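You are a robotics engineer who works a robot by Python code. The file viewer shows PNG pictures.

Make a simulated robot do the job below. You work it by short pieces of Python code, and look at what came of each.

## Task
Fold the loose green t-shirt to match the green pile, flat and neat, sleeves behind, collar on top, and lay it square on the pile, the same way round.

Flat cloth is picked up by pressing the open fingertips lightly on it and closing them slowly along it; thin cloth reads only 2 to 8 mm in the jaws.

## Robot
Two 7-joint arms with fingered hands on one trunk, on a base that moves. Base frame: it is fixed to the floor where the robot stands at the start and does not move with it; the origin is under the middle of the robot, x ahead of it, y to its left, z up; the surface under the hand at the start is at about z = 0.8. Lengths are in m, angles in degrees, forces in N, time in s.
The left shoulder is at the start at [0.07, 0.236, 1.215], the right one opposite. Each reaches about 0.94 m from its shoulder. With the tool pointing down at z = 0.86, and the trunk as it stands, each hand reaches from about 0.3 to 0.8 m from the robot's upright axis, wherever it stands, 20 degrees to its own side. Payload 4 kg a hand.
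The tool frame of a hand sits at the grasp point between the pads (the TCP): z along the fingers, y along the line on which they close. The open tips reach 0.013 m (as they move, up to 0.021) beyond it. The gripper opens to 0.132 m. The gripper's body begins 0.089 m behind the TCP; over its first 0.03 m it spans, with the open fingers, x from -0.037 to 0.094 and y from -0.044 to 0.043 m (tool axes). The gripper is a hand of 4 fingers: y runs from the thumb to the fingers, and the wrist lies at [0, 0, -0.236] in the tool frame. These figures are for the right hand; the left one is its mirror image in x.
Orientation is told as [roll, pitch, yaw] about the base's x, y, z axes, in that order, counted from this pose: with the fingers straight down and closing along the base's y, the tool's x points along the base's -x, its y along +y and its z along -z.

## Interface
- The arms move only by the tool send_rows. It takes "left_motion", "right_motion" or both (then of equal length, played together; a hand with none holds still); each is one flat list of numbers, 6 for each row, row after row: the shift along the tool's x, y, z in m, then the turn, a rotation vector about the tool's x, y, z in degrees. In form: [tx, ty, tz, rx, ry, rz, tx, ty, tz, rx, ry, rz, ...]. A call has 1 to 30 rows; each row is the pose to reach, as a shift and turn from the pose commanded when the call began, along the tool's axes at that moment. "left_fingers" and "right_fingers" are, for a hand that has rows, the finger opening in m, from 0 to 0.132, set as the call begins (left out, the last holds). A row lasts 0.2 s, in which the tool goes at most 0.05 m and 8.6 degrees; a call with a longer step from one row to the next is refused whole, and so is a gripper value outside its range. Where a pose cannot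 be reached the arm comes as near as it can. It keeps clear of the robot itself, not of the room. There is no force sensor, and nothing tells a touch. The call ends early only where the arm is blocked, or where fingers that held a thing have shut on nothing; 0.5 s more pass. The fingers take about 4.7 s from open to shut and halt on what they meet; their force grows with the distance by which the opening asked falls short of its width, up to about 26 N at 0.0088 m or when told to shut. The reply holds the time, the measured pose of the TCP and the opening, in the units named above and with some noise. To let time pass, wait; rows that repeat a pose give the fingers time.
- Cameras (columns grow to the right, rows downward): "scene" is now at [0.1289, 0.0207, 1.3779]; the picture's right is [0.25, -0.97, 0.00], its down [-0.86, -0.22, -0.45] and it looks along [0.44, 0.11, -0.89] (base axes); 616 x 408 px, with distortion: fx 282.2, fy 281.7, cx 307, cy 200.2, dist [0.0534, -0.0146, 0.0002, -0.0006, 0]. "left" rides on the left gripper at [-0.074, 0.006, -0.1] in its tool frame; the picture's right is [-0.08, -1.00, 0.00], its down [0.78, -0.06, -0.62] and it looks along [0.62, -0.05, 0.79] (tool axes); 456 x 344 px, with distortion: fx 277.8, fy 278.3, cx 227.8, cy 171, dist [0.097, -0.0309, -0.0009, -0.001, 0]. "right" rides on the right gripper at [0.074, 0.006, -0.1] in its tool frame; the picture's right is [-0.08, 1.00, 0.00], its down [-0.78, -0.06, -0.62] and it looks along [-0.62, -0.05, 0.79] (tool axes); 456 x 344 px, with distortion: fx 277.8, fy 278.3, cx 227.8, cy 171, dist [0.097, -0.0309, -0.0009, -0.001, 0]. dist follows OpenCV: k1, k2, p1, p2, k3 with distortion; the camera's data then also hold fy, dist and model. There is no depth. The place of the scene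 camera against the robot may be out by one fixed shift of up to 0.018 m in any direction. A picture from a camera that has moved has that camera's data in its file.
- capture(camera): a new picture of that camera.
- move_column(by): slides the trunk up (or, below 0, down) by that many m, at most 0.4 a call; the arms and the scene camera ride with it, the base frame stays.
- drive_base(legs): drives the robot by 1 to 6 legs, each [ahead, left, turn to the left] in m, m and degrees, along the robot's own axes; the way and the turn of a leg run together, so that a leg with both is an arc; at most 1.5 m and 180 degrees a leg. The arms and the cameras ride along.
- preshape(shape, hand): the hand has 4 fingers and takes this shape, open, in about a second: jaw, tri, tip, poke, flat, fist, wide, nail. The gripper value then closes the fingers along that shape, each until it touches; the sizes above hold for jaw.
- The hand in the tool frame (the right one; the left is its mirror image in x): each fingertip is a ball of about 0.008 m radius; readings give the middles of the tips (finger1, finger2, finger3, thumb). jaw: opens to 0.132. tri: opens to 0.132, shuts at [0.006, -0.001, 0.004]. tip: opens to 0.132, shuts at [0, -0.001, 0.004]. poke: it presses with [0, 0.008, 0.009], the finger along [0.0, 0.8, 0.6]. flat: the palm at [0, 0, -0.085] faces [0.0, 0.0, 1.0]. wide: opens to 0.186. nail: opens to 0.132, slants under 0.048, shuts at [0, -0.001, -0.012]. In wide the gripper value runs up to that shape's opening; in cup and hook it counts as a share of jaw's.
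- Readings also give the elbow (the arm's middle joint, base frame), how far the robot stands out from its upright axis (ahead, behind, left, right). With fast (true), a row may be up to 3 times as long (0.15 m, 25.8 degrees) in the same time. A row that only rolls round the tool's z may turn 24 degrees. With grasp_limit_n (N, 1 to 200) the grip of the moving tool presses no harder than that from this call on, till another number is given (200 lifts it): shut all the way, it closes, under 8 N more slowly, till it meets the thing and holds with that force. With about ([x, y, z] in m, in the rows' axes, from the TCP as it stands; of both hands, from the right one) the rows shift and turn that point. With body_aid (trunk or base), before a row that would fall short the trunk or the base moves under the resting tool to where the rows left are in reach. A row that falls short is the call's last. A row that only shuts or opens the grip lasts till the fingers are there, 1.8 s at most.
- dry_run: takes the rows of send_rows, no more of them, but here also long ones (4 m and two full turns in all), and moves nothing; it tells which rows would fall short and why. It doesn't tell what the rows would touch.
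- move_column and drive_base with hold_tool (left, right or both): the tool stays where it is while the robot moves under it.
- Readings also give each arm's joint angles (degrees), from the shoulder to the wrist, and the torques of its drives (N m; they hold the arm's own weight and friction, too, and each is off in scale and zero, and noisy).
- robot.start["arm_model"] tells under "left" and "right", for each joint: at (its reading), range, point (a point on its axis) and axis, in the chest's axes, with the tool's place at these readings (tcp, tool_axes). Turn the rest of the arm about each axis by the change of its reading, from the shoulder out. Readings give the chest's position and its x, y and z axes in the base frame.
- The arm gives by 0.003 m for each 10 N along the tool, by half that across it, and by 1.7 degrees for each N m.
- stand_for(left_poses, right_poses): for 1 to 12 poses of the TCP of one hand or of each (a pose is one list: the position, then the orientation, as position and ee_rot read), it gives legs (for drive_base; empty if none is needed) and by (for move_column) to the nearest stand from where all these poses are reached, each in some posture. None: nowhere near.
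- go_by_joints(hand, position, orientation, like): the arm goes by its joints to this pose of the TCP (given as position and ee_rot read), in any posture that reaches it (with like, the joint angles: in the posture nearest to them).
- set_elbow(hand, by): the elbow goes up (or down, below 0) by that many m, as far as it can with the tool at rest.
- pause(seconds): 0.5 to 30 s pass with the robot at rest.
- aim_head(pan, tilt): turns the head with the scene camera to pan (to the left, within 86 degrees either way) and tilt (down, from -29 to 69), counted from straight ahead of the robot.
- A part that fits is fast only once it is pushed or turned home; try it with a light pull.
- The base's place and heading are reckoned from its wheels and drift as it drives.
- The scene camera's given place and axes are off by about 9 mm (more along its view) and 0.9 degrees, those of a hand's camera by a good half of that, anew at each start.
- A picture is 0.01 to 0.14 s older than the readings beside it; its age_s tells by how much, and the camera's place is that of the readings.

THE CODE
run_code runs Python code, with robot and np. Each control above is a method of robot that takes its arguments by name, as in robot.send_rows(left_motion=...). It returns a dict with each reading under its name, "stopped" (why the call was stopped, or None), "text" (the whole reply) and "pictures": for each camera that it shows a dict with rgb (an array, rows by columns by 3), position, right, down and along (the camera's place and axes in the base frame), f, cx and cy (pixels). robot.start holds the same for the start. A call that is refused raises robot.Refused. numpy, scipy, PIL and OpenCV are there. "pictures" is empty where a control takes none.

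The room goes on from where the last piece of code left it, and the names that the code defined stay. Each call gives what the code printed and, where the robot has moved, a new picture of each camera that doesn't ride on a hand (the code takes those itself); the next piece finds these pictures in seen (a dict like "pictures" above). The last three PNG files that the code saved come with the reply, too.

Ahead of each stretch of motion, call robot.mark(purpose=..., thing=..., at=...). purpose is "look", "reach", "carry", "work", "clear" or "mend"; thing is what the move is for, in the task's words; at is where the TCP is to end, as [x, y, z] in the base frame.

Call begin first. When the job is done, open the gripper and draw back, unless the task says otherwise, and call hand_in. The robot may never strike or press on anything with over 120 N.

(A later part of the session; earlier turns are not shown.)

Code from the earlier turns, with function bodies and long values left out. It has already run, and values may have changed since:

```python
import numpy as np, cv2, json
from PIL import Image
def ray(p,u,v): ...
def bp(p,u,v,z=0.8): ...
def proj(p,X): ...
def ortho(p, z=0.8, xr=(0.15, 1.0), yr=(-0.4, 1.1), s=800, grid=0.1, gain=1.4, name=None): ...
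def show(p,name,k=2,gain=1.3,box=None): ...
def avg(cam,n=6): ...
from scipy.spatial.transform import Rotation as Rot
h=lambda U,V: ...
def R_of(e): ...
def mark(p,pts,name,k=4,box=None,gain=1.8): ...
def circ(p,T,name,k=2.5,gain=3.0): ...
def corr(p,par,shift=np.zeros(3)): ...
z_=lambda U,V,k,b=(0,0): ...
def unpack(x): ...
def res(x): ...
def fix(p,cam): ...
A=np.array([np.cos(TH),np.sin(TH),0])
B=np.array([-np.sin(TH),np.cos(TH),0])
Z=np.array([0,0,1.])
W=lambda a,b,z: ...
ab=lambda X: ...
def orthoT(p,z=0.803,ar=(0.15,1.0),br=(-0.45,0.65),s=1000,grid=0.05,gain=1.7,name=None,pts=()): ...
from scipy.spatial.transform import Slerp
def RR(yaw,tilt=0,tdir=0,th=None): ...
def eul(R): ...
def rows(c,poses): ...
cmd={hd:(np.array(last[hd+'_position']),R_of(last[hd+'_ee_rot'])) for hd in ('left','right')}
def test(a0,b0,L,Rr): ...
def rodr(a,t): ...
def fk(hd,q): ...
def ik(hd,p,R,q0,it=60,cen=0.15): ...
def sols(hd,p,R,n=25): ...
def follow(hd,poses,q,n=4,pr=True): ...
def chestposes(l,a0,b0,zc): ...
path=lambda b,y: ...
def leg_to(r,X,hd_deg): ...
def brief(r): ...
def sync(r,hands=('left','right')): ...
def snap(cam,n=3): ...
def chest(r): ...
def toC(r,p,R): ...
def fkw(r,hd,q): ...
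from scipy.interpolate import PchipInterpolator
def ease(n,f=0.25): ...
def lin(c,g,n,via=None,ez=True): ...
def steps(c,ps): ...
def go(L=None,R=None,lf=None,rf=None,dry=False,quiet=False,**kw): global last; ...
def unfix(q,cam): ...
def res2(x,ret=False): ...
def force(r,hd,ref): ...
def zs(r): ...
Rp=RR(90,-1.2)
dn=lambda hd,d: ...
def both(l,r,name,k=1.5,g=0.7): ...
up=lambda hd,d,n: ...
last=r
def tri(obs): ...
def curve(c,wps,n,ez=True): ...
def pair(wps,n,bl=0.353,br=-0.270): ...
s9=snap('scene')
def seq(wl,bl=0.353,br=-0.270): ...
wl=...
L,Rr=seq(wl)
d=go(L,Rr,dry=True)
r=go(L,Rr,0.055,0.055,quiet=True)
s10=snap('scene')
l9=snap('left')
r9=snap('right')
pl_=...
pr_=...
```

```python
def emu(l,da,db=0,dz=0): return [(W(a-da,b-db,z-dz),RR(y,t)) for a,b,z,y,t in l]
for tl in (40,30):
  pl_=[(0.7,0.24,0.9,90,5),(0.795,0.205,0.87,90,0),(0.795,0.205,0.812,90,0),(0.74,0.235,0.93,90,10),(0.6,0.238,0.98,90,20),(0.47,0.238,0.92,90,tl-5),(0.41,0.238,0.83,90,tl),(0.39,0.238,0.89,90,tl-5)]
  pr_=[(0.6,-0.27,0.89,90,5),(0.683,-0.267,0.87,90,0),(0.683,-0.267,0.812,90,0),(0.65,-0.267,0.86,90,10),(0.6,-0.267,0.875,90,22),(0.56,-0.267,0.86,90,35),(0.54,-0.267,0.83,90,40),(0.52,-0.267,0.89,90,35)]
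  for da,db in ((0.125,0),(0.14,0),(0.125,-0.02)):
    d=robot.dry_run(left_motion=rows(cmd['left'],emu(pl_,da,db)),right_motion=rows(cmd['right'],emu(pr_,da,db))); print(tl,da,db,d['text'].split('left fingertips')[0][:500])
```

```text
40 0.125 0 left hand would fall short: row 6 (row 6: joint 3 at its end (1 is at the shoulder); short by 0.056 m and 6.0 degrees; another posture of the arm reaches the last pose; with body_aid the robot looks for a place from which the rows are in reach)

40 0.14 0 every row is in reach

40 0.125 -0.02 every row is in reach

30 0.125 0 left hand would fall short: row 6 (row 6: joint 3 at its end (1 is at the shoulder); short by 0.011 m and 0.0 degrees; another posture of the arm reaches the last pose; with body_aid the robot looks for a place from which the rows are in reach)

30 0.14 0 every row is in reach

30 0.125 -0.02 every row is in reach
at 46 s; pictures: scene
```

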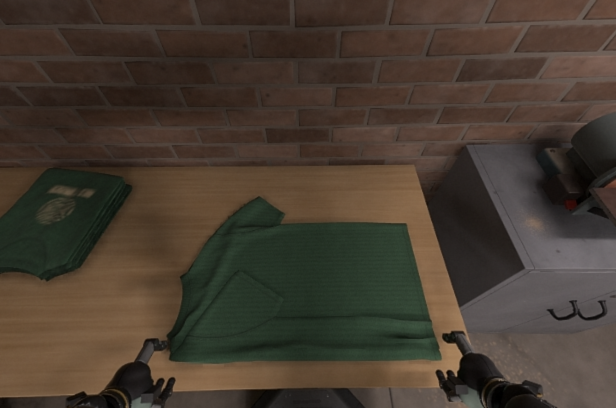

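```python
def ride(r0,r1):
    c0,Rc0=chest(r0); c1,Rc1=chest(r1)
    y0=np.radians(r0['robot x, y, heading'][2]); y1=np.radians(r1['robot x, y, heading'][2])
    Rz=Rot.from_rotvec([0,0,y1-y0]).as_matrix()
    b0=np.r_[r0['robot x, y, heading'][:2],c0[2]]; b1=np.r_[r1['robot x, y, heading'][:2],c1[2]]
    for hd in cmd: cmd[hd]=(b1+Rz@(cmd[hd][0]-b0),Rz@cmd[hd][1])
robot.mark(purpose='reach',thing='loose green t-shirt (far sleeve and hem corner)',at=W(0.795,0.2,0.85).tolist())
r0=last; r=robot.drive_base(legs=[[0.14,0,0]]); print(r['stopped']); r=robot.aim_head(pan=0,tilt=68); ride(r0,r); last=r; brief(r); zs(r)
s11=snap('scene'); orthoT(s11,name='c.png',ar=(0.22,0.9),br=(-0.4,0.5),s=1500)
```

```text
None
t 49.3 stopped None base [0.2188, 0.0743, 7.6] chest z 1.4497
  left ab [0.4601 0.3518 0.8895] rot [-25.9, 0.0, 97.6] gap 0.0554 q [29.8, 74.0, -121.1, 128.2, 41.1, -48.2, -113.8]
     tq [2.44, 8.34, 0.73, 5.38, 1.0, 0.21, 0.06] tips [[-0.0238, 0.0351, 0.0059], [0.001, 0.0364, 0.0054], [0.0228, 0.0354, 0.0051], [-0.0001, -0.0365, 0.0035]]
  right ab [ 0.4584 -0.2726  0.889 ] rot [-26.0, 0.2, 97.6] gap 0.055 q [30.1, 74.8, -121.2, 127.9, 40.3, -47.4, -113.4]
     tq [3.06, 10.3, 0.62, 5.93, 0.72, 0.17, 0.1] tips [[0.0227, 0.0352, 0.0048], [-0.0002, 0.0355, 0.0053], [-0.0228, 0.0353, 0.0054], [0.0002, -0.0368, 0.0039]]
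  left cmd z 0.89 err [-0.2  0.8 -0.5] gap 0.0554 tips y [ 0.0351  0.0364  0.0354 -0.0365] z [0.0059 0.0054 0.0051 0.0035] tq [2.44, 8.34, 0.73, 5.38]
  right cmd z 0.889 err [-2.9 -0.6  0. ] gap 0.055 tips y [ 0.0352  0.0355  0.0353 -0.0368] z [0.0048 0.0053 0.0054 0.0039] tq [3.06, 10.3, 0.62, 5.93]
at 49 s; pictures: scene, c.png
```

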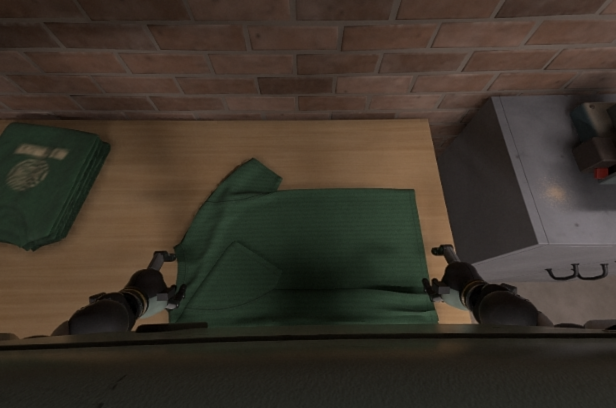

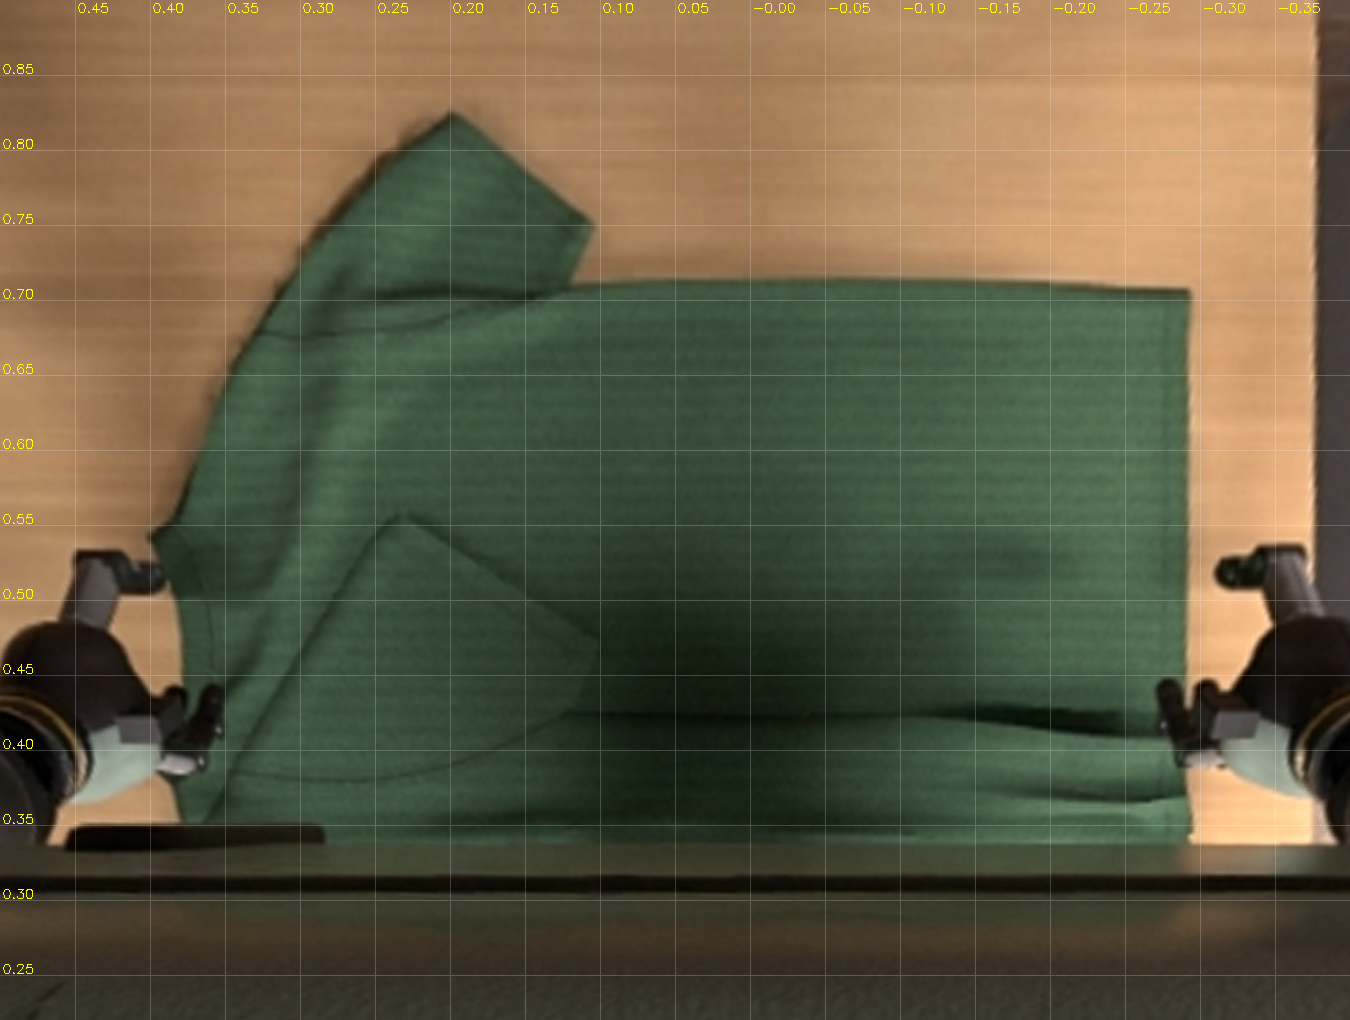

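```python
cmd['right']=(cmd['right'][0]-0.0015*A-0.0005*B,cmd['right'][1])
gl=(W(0.787,0.198,0.845),Rp); gr=(W(0.678,-0.272,0.845),Rp)
L=lin(cmd['left'],gl,13,via=W(0.76,0.22,0.92)); Rr=lin(cmd['right'],gr,13,via=W(0.65,-0.272,0.90))
d=go(L,Rr,dry=True); assert 'would fall short' not in d['text']
r=go(L,Rr,0.04,0.037,quiet=True); zs(r); ref=r
l12=snap('left'); r12=snap('right'); both(l12,r12,'a.png',k=2)
def two(l,r,cl,cr,name,z=0.803,w=0.15,s=2000,pl=(),pr=()):
    i1=orthoT(l,z=z,ar=(cl[0]-w,cl[0]+w),br=(cl[1]-w,cl[1]+w),s=s,grid=0.02,pts=pl); i2=orthoT(r,z=z,ar=(cr[0]-w,cr[0]+w),br=(cr[1]-w,cr[1]+w),s=s,grid=0.02,pts=pr)
    n=min(i1.shape[0],i2.shape[0]); Image.fromarray(np.hstack([i1[:n],i2[:n]])).save(name)
def tipsab(r,hd): return [ab(X)[:2] for X in np.array(r[hd+'_position'])+np.array(r[hd+'_fingertips'])@R_of(r[hd+'_ee_rot']).T]
two(l12,r12,(0.78,0.16),(0.68,-0.22),'c.png',pl=tipsab(r,'left'),pr=tipsab(r,'right'),s=2500)
```

```text
[(np.float64(0.050806550148189016), np.float64(2.421933867454258)), (np.float64(0.02971002460931628), np.float64(2.421933867454258))]
every row is in reach

Traceback (most recent call last):
  File "code32", line 6, in <module>
    r=go(L,Rr,0.04,0.037,quiet=True); zs(r); ref=r
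  File "code15", line 25, in go
    r=robot.send_rows(**a,**kw); last=r
Refused: row 3 steps farther than a row can; nothing moved
at 49 s; pictures: scene
```

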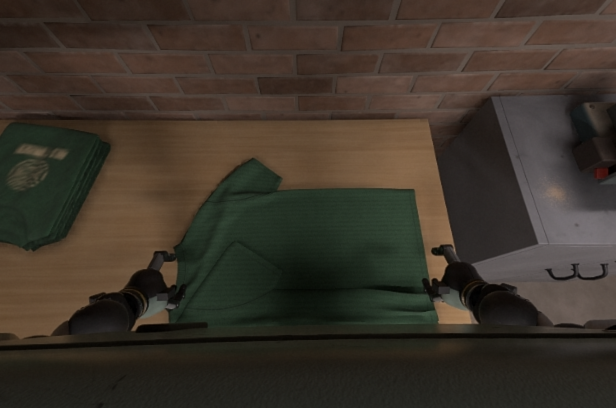

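```python
L=lin(cmd['left'],gl,15,via=W(0.74,0.22,0.92)); Rr=lin(cmd['right'],gr,15,via=W(0.65,-0.272,0.90))
print(steps(cmd['left'],L))
r=go(L,Rr,0.04,0.037,quiet=True); zs(r); ref=r
l12=snap('left'); r12=snap('right'); both(l12,r12,'a.png',k=2)
def two(l,r,cl,cr,name,z=0.803,w=0.15,s=2000,pl=(),pr=()):
    i1=orthoT(l,z=z,ar=(cl[0]-w,cl[0]+w),br=(cl[1]-w,cl[1]+w),s=s,grid=0.02,pts=pl); i2=orthoT(r,z=z,ar=(cr[0]-w,cr[0]+w),br=(cr[1]-w,cr[1]+w),s=s,grid=0.02,pts=pr)
    n=min(i1.shape[0],i2.shape[0]); Image.fromarray(np.hstack([i1[:n],i2[:n]])).save(name)
def tipsab(r,hd): return [ab(X)[:2] for X in np.array(r[hd+'_position'])+np.array(r[hd+'_fingertips'])@R_of(r[hd+'_ee_rot']).T]
two(l12,r12,(0.78,0.16),(0.68,-0.22),'c.png',pl=tipsab(r,'left'),pr=tipsab(r,'right'),s=2500)
```

```text
(np.float64(0.040355531673836396), np.float64(2.108541112989393))
  left cmd z 0.845 err [-0.1 -0.8 -0.7] gap 0.0398 tips y [ 0.0274  0.0285  0.028  -0.0304] z [0.0064 0.0052 0.0049 0.0038] tq [16.93, 0.85, 5.58, 1.79]
  right cmd z 0.845 err [-1.4 -1.2  0.3] gap 0.037 tips y [ 0.0271  0.0274  0.0261 -0.0284] z [0.0045 0.0055 0.0046 0.0043] tq [15.66, 4.16, 6.82, 2.23]
at 53 s; pictures: scene, a.png, c.png
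```

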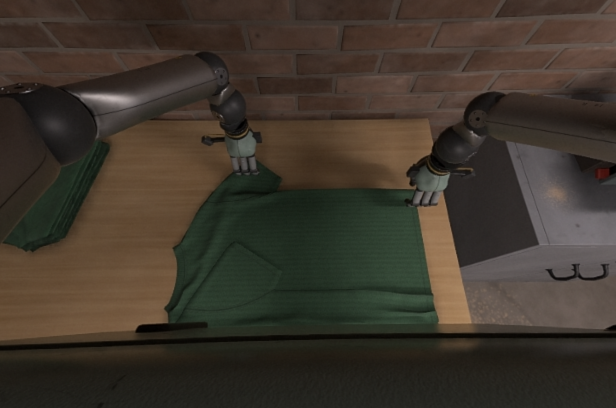

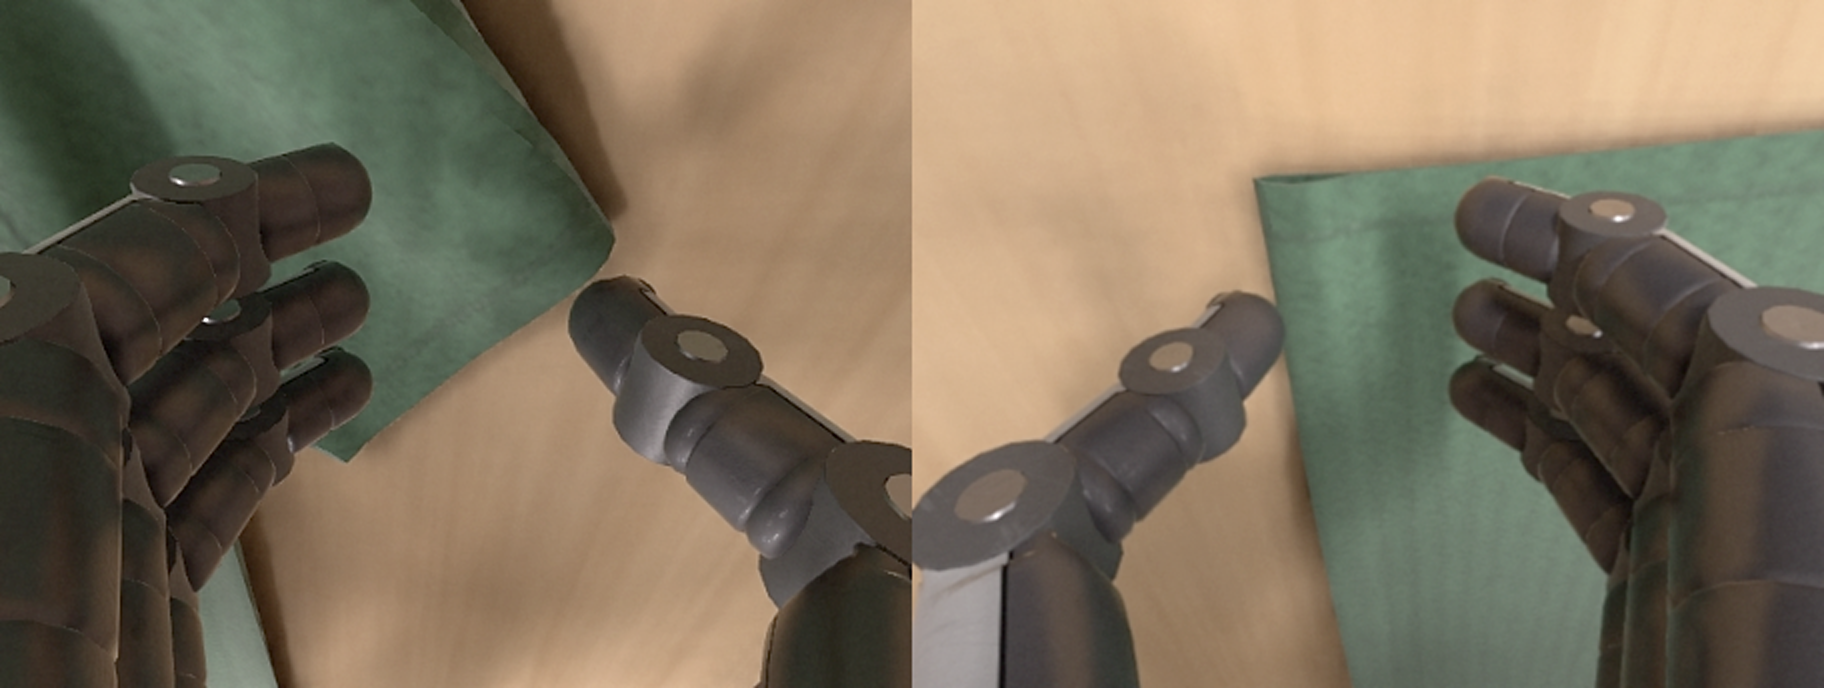

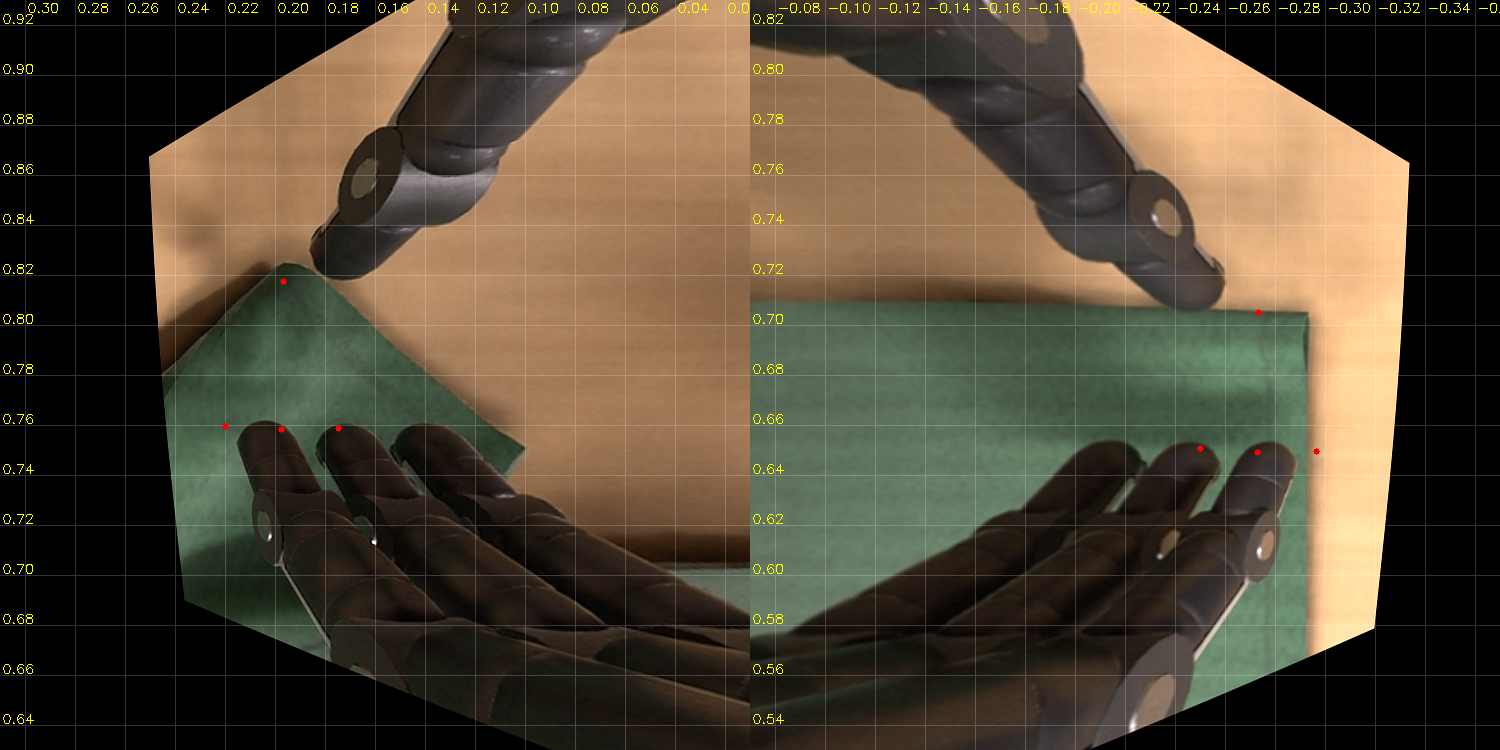

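```python
r=go(lin(cmd['left'],(W(0.785,0.198,0.8115),Rp),5),lin(cmd['right'],(W(0.677,-0.271,0.811),Rp),5),quiet=True); zs(r)
l12=snap('left'); r12=snap('right'); both(l12,r12,'a.png',k=2)
```

```text
left cmd z 0.8115 err [ 0.3 -0.8  2.3] gap 0.04 tips y [ 0.0282  0.0285  0.028  -0.0304] z [0.0057 0.0052 0.0049 0.0038] tq [14.7, 0.28, 3.72, 1.32]
  right cmd z 0.811 err [-1.8 -0.9  0.9] gap 0.037 tips y [ 0.0271  0.0274  0.0261 -0.0284] z [0.0045 0.0055 0.0046 0.0043] tq [14.82, 4.02, 6.1, 1.74]
at 55 s; pictures: scene, a.png
```

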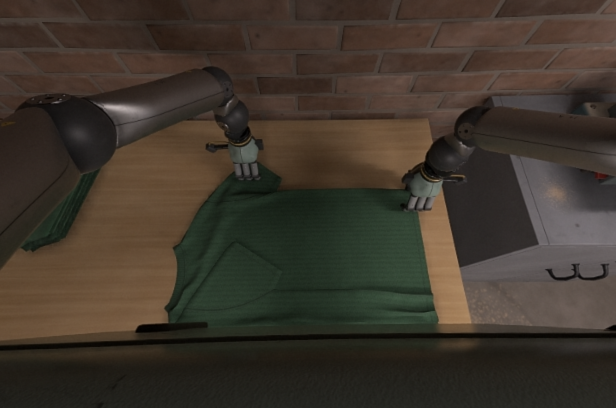

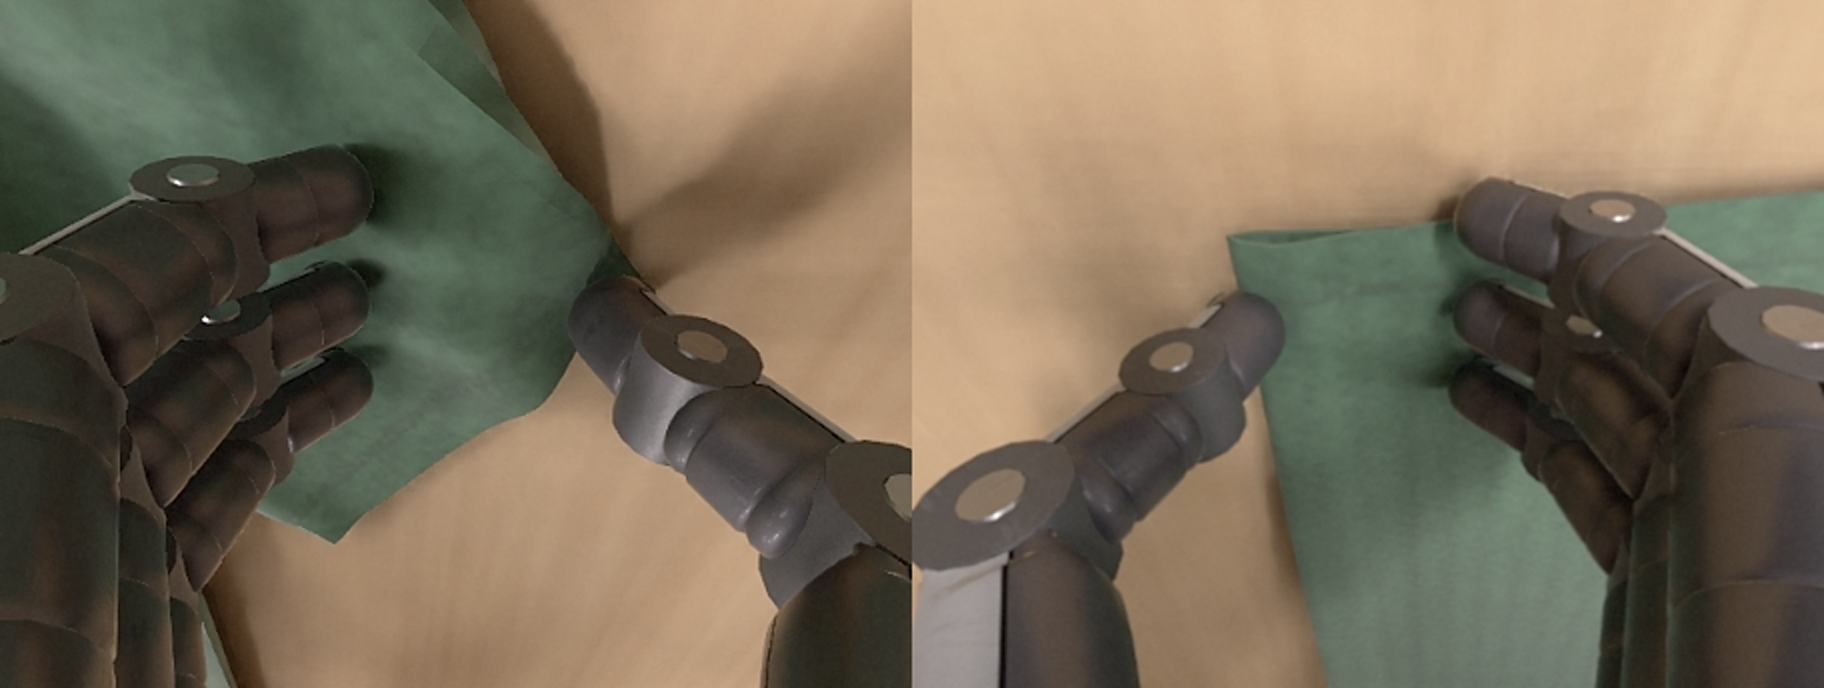

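```python
L=[(cmd['left'][0]-0.0012*i*A+0.0001*i*Z,Rp) for i in range(1,8)]; Rr=[(cmd['right'][0]-0.002*i*A-0.0001*i*Z,Rp) for i in range(1,8)]
L+=[L[-1]]*4; Rr+=[Rr[-1]]*4
r=go(L,Rr,0.0,0.0,quiet=True); zs(r); print(r['time_s'])
l13=snap('left'); r13=snap('right'); both(l13,r13,'a.png',k=2)
s13=snap('scene'); orthoT(s13,name='c.png',ar=(0.3,0.9),br=(-0.4,0.5),s=1500)
```

```text
left cmd z 0.8122 err [-0.3 -1.1  2.7] gap 0.0 tips y [ 0.005   0.0112  0.0023 -0.0121] z [0.0059 0.0057 0.0067 0.0034] tq [15.15, 0.81, 4.25, 1.27]
  right cmd z 0.8103 err [-1.3 -1.   2.4] gap 0.0 tips y [-0.0107  0.0121 -0.0049 -0.0059] z [-0.0023  0.0065  0.001   0.0031] tq [13.32, 4.66, 4.96, 1.62]
57.2
at 58 s; pictures: scene, a.png, c.png
```

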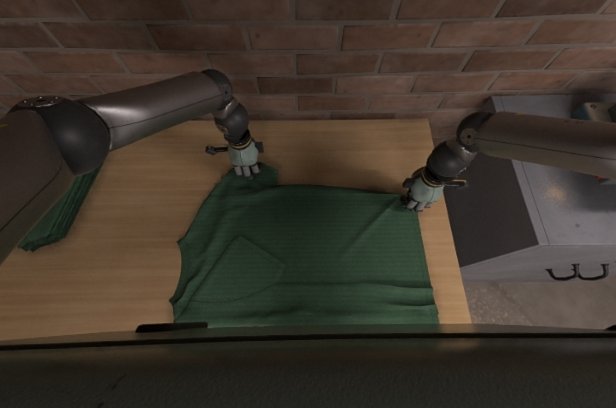

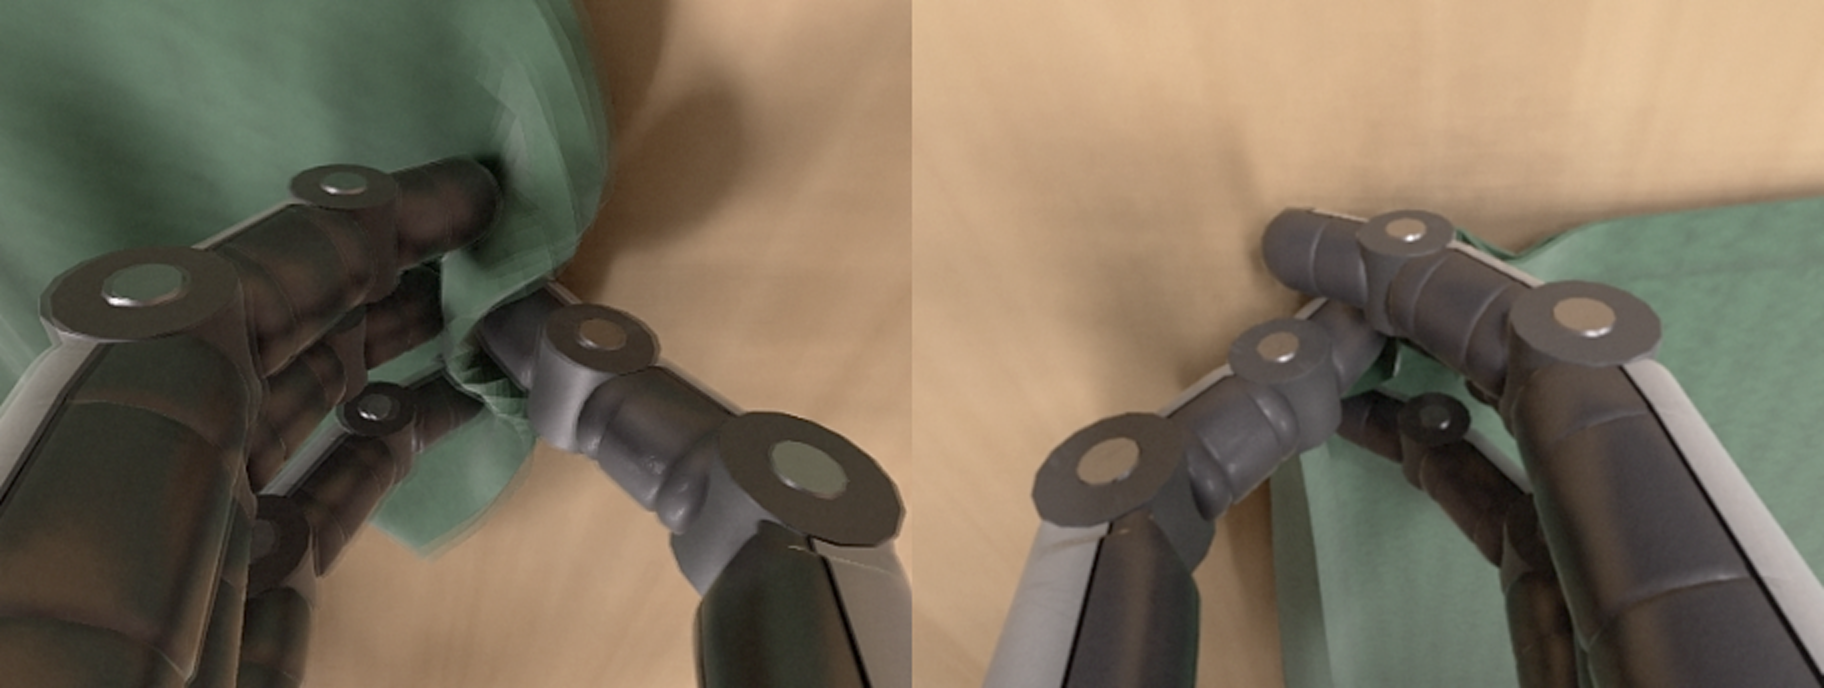

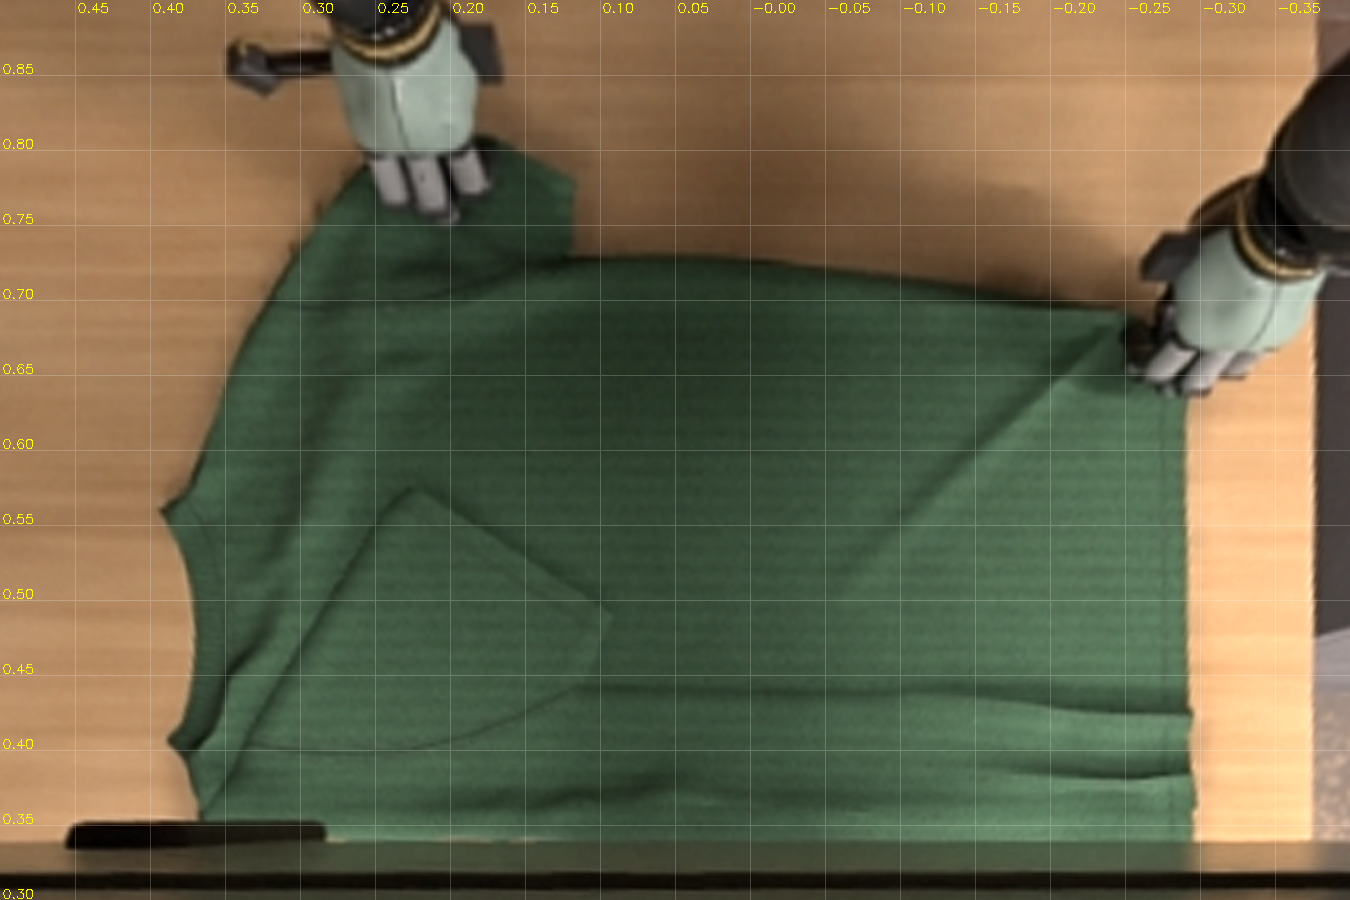

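```python
def arc(c,wl,n,ez=True,yaw=90):
    """time-parametrised waypoints (equal time apart)"""
    P=np.array([c[0]]+[W(a,b,z) for a,b,z,t in wl]); Rs=Rot.from_matrix([c[1]]+[RR(yaw,t) for a,b,z,t in wl])
    d=np.arange(len(P)); f=PchipInterpolator(d,P); sl=Slerp(d,Rs)
    s=np.minimum((ease(n) if ez else np.arange(1,n+1)/n)*d[-1],d[-1])
    return [(f(u),sl(u).as_matrix()) for u in s]
wl=[(0.768,0.218,0.865,3),(0.725,0.232,0.925,9),(0.66,0.235,0.965,16),(0.59,0.235,0.968,22),(0.52,0.235,0.935,27),(0.47,0.235,0.88,31),(0.445,0.235,0.835,33)]
wr=[(0.660,-0.273,0.826,4),(0.650,-0.274,0.845,11),(0.633,-0.274,0.857,19),(0.612,-0.274,0.859,26),(0.595,-0.274,0.852,33),(0.582,-0.274,0.84,38),(0.577,-0.274,0.83,40)]
d=go(arc(cmd['left'],wl,22),arc(cmd['right'],wr,22),dry=True); assert 'would fall short' not in d['text']
robot.mark(purpose='work',thing='loose green t-shirt (fold the second side over)',at=W(0.445,0.235,0.835).tolist())
r=go(arc(cmd['left'],wl[:4],12),arc(cmd['right'],wr[:4],12),quiet=True); zs(r)
l13=snap('left'); r13=snap('right'); both(l13,r13,'a.png',k=2)
s13=snap('scene'); show(s13,'c.png',k=4,gain=1.9,box=(150,130,470,340))
```

```text
[(np.float64(0.030010294478970613), np.float64(2.5913461538461573)), (np.float64(0.008465682741250792), np.float64(2.9615384615384586))]
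every row is in reach

  left cmd z 0.968 err [ 0.1 -0.2  0. ] gap 0.0 tips y [-0.008   0.0176 -0.0109  0.0018] z [-0.0009  0.0083 -0.0015 -0.0013] tq [9.64, 4.11, 5.19, 3.63]
  right cmd z 0.859 err [-2.2 -0.3  0.9] gap 0.0 tips y [-0.0107  0.0131 -0.0049 -0.0041] z [-0.0023  0.0067  0.001   0.0027] tq [8.26, 8.56, 3.89, 2.95]
at 61 s; pictures: scene, a.png, c.png
```

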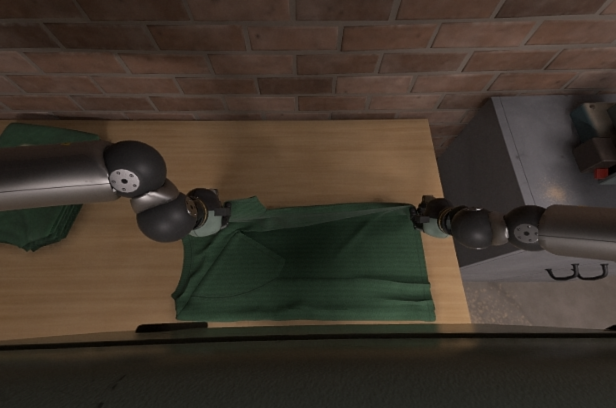

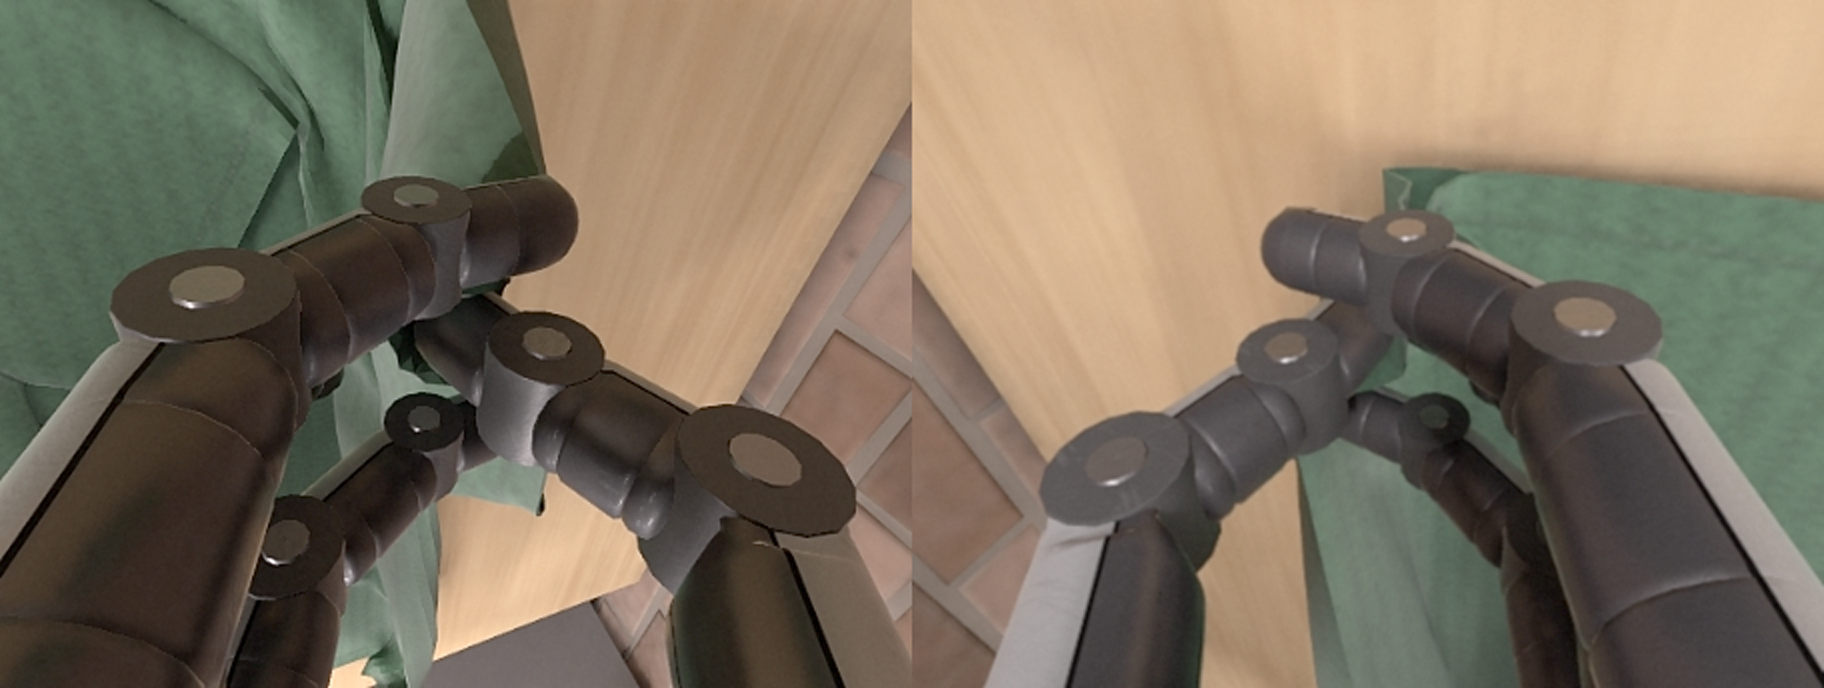

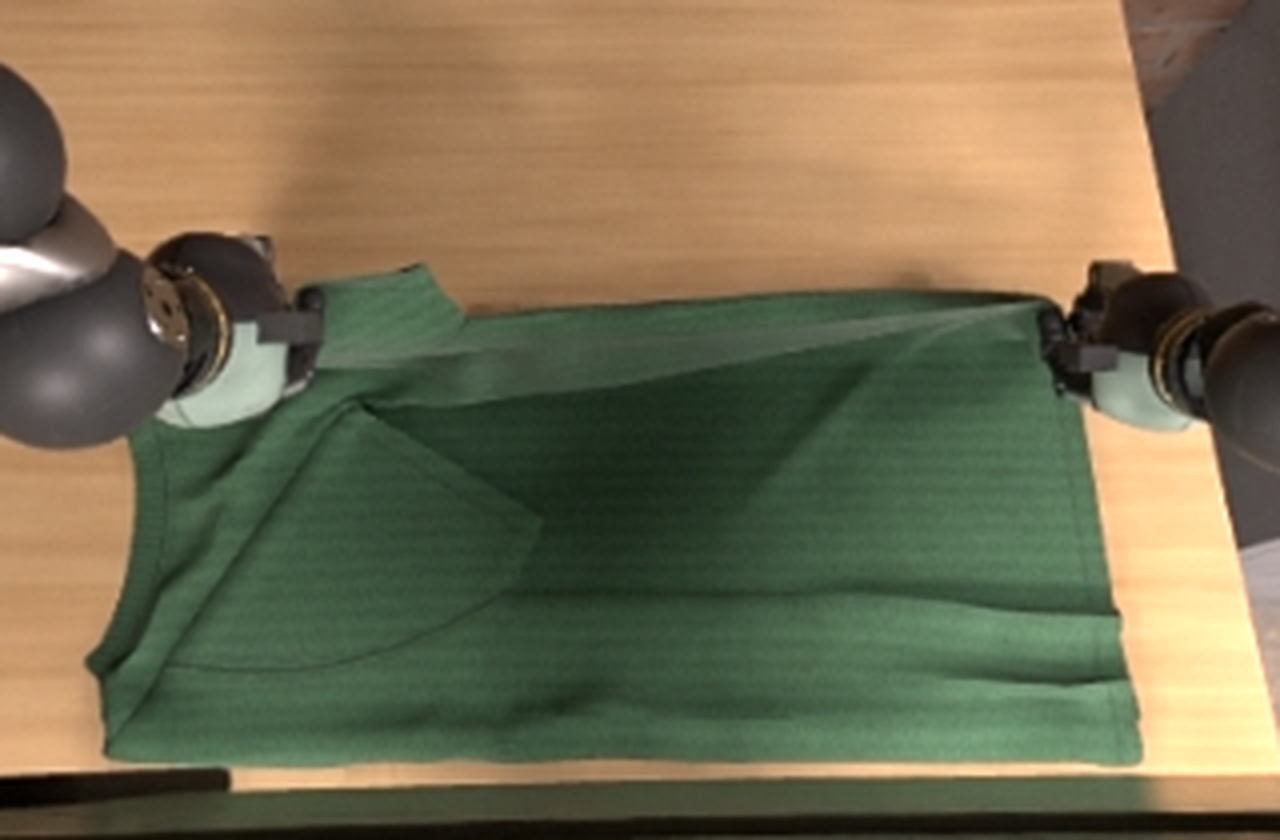

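```python
s13=snap('scene'); orthoT(s13,z=0.806,name='c.png',ar=(0.3,0.8),br=(-0.4,0.5),s=1600,gain=2.0)
show(snap('right'),'a.png',k=2.5,gain=2.0); show(snap('left'),'b.png',k=2.5,gain=2.0)
```

```text
at 61 s; pictures: c.png, a.png, b.png
```

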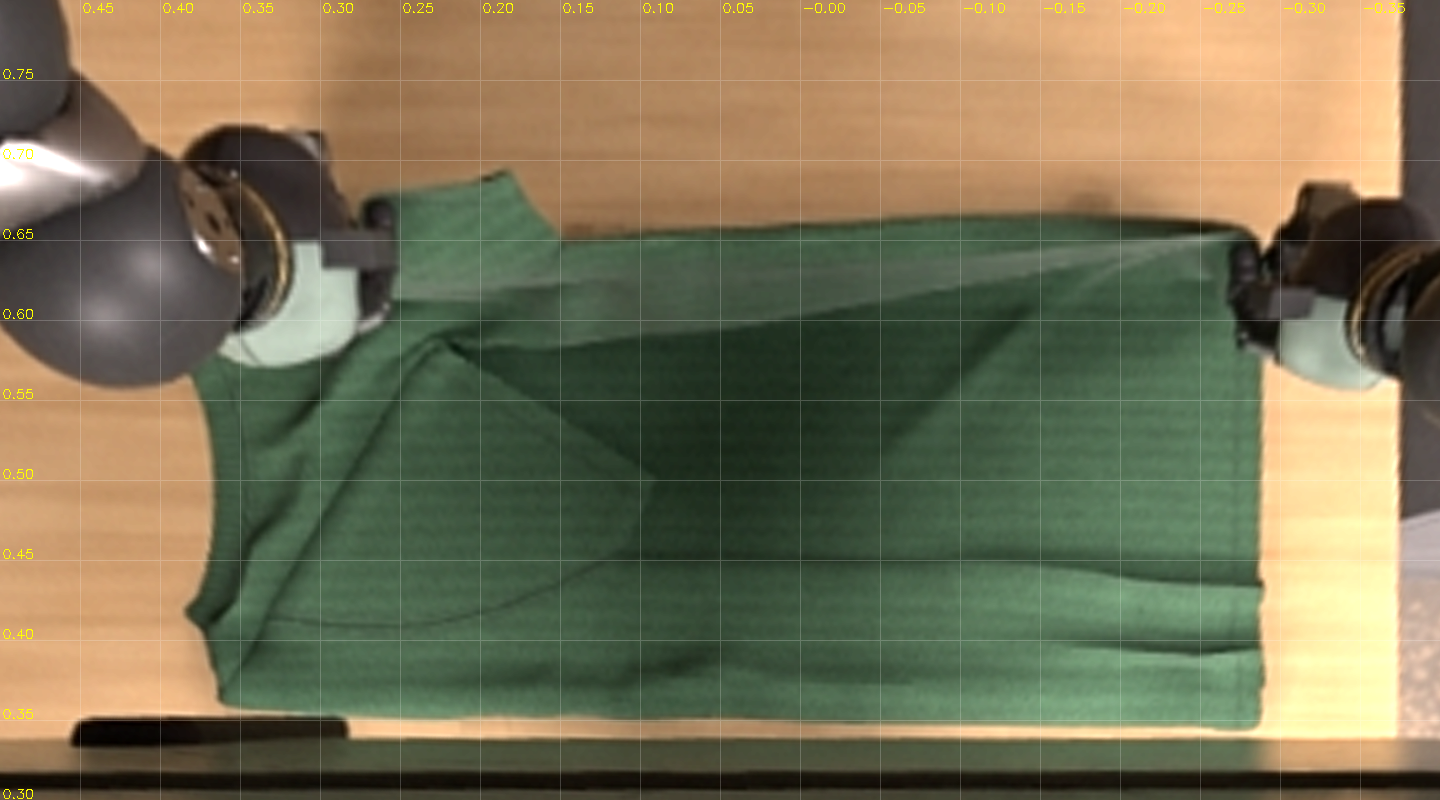

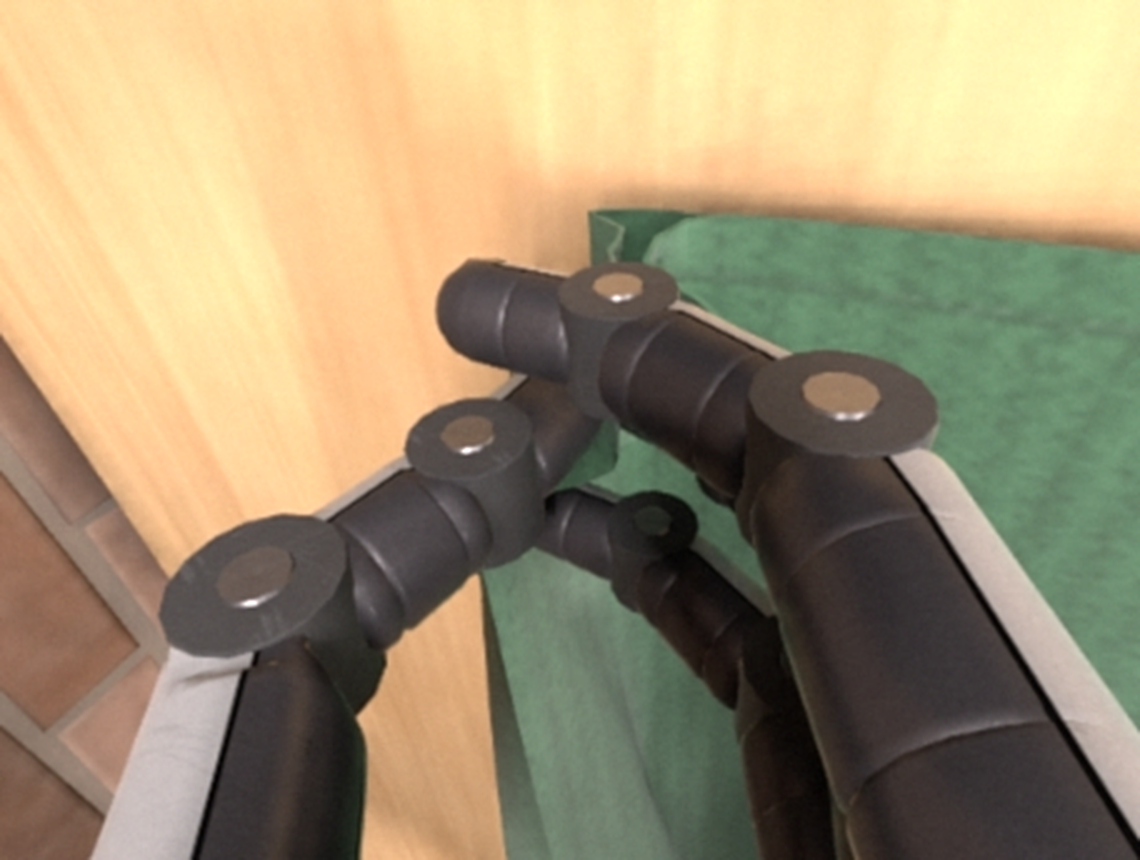

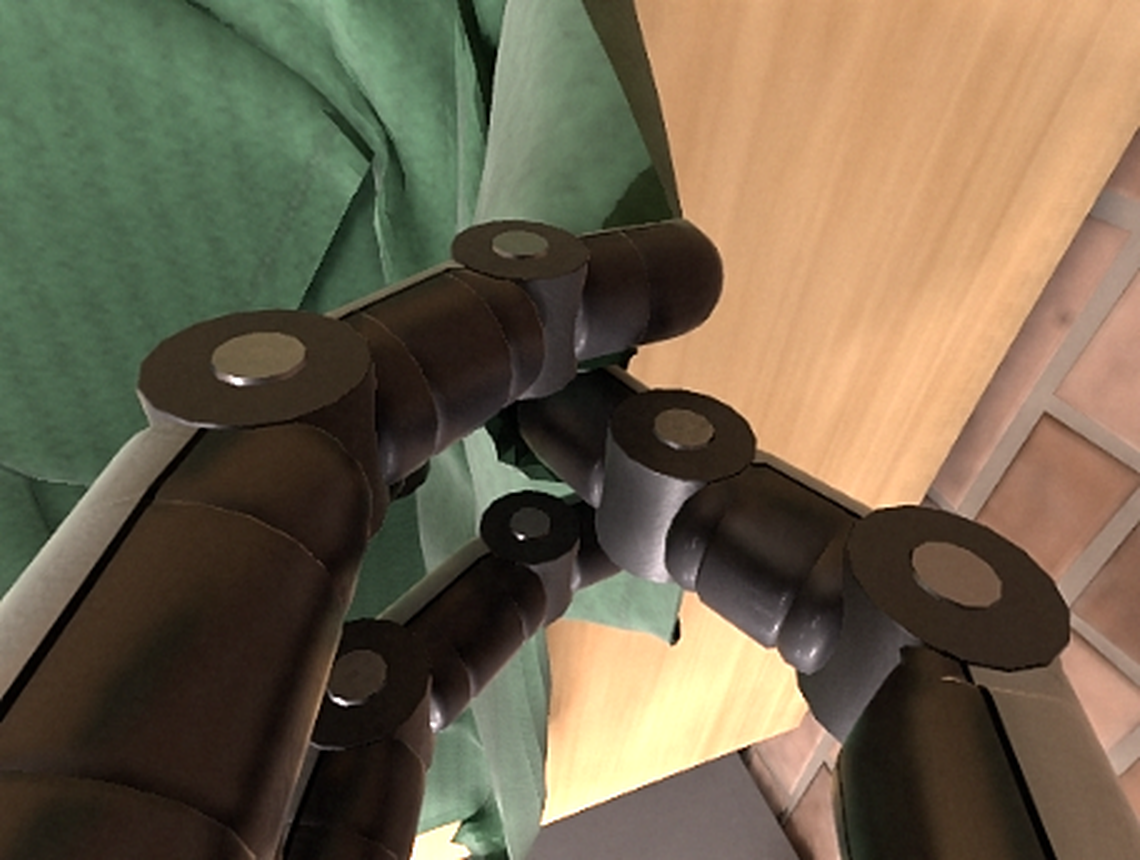

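```python
wl=[(0.535,0.241,0.935,27),(0.49,0.243,0.89,31),(0.465,0.243,0.845,34)]
wr=[(0.597,-0.274,0.853,34),(0.586,-0.274,0.844,41),(0.582,-0.274,0.835,45)]
L,Rr=arc(cmd['left'],wl,10),arc(cmd['right'],wr,10)
d=go(L,Rr,dry=True); assert 'would fall short' not in d['text']
r=go(L,Rr,quiet=True); zs(r)
l13=snap('left'); r13=snap('right'); both(l13,r13,'a.png',k=2)
s13=snap('scene'); orthoT(s13,z=0.808,name='c.png',ar=(0.3,0.8),br=(-0.4,0.5),s=1600,gain=2.0)
```

```text
[(np.float64(0.023174804272401216), np.float64(1.7441860465116286)), (np.float64(0.005528910422682238), np.float64(2.7906976744186047))]
every row is in reach

  left cmd z 0.845 err [-0.5  0.8  0.6] gap 0.0 tips y [-0.008   0.0181 -0.0126  0.002 ] z [-0.0009  0.0078 -0.0019 -0.0024] tq [2.37, 6.56, -0.77, 4.63]
  right cmd z 0.835 err [-3.1  0.5  0.4] gap 0.0 tips y [-0.0107  0.0131 -0.0049 -0.0041] z [-0.0023  0.0067  0.001   0.0027] tq [5.82, 9.77, 2.5, 3.15]
at 65 s; pictures: scene, a.png, c.png
```

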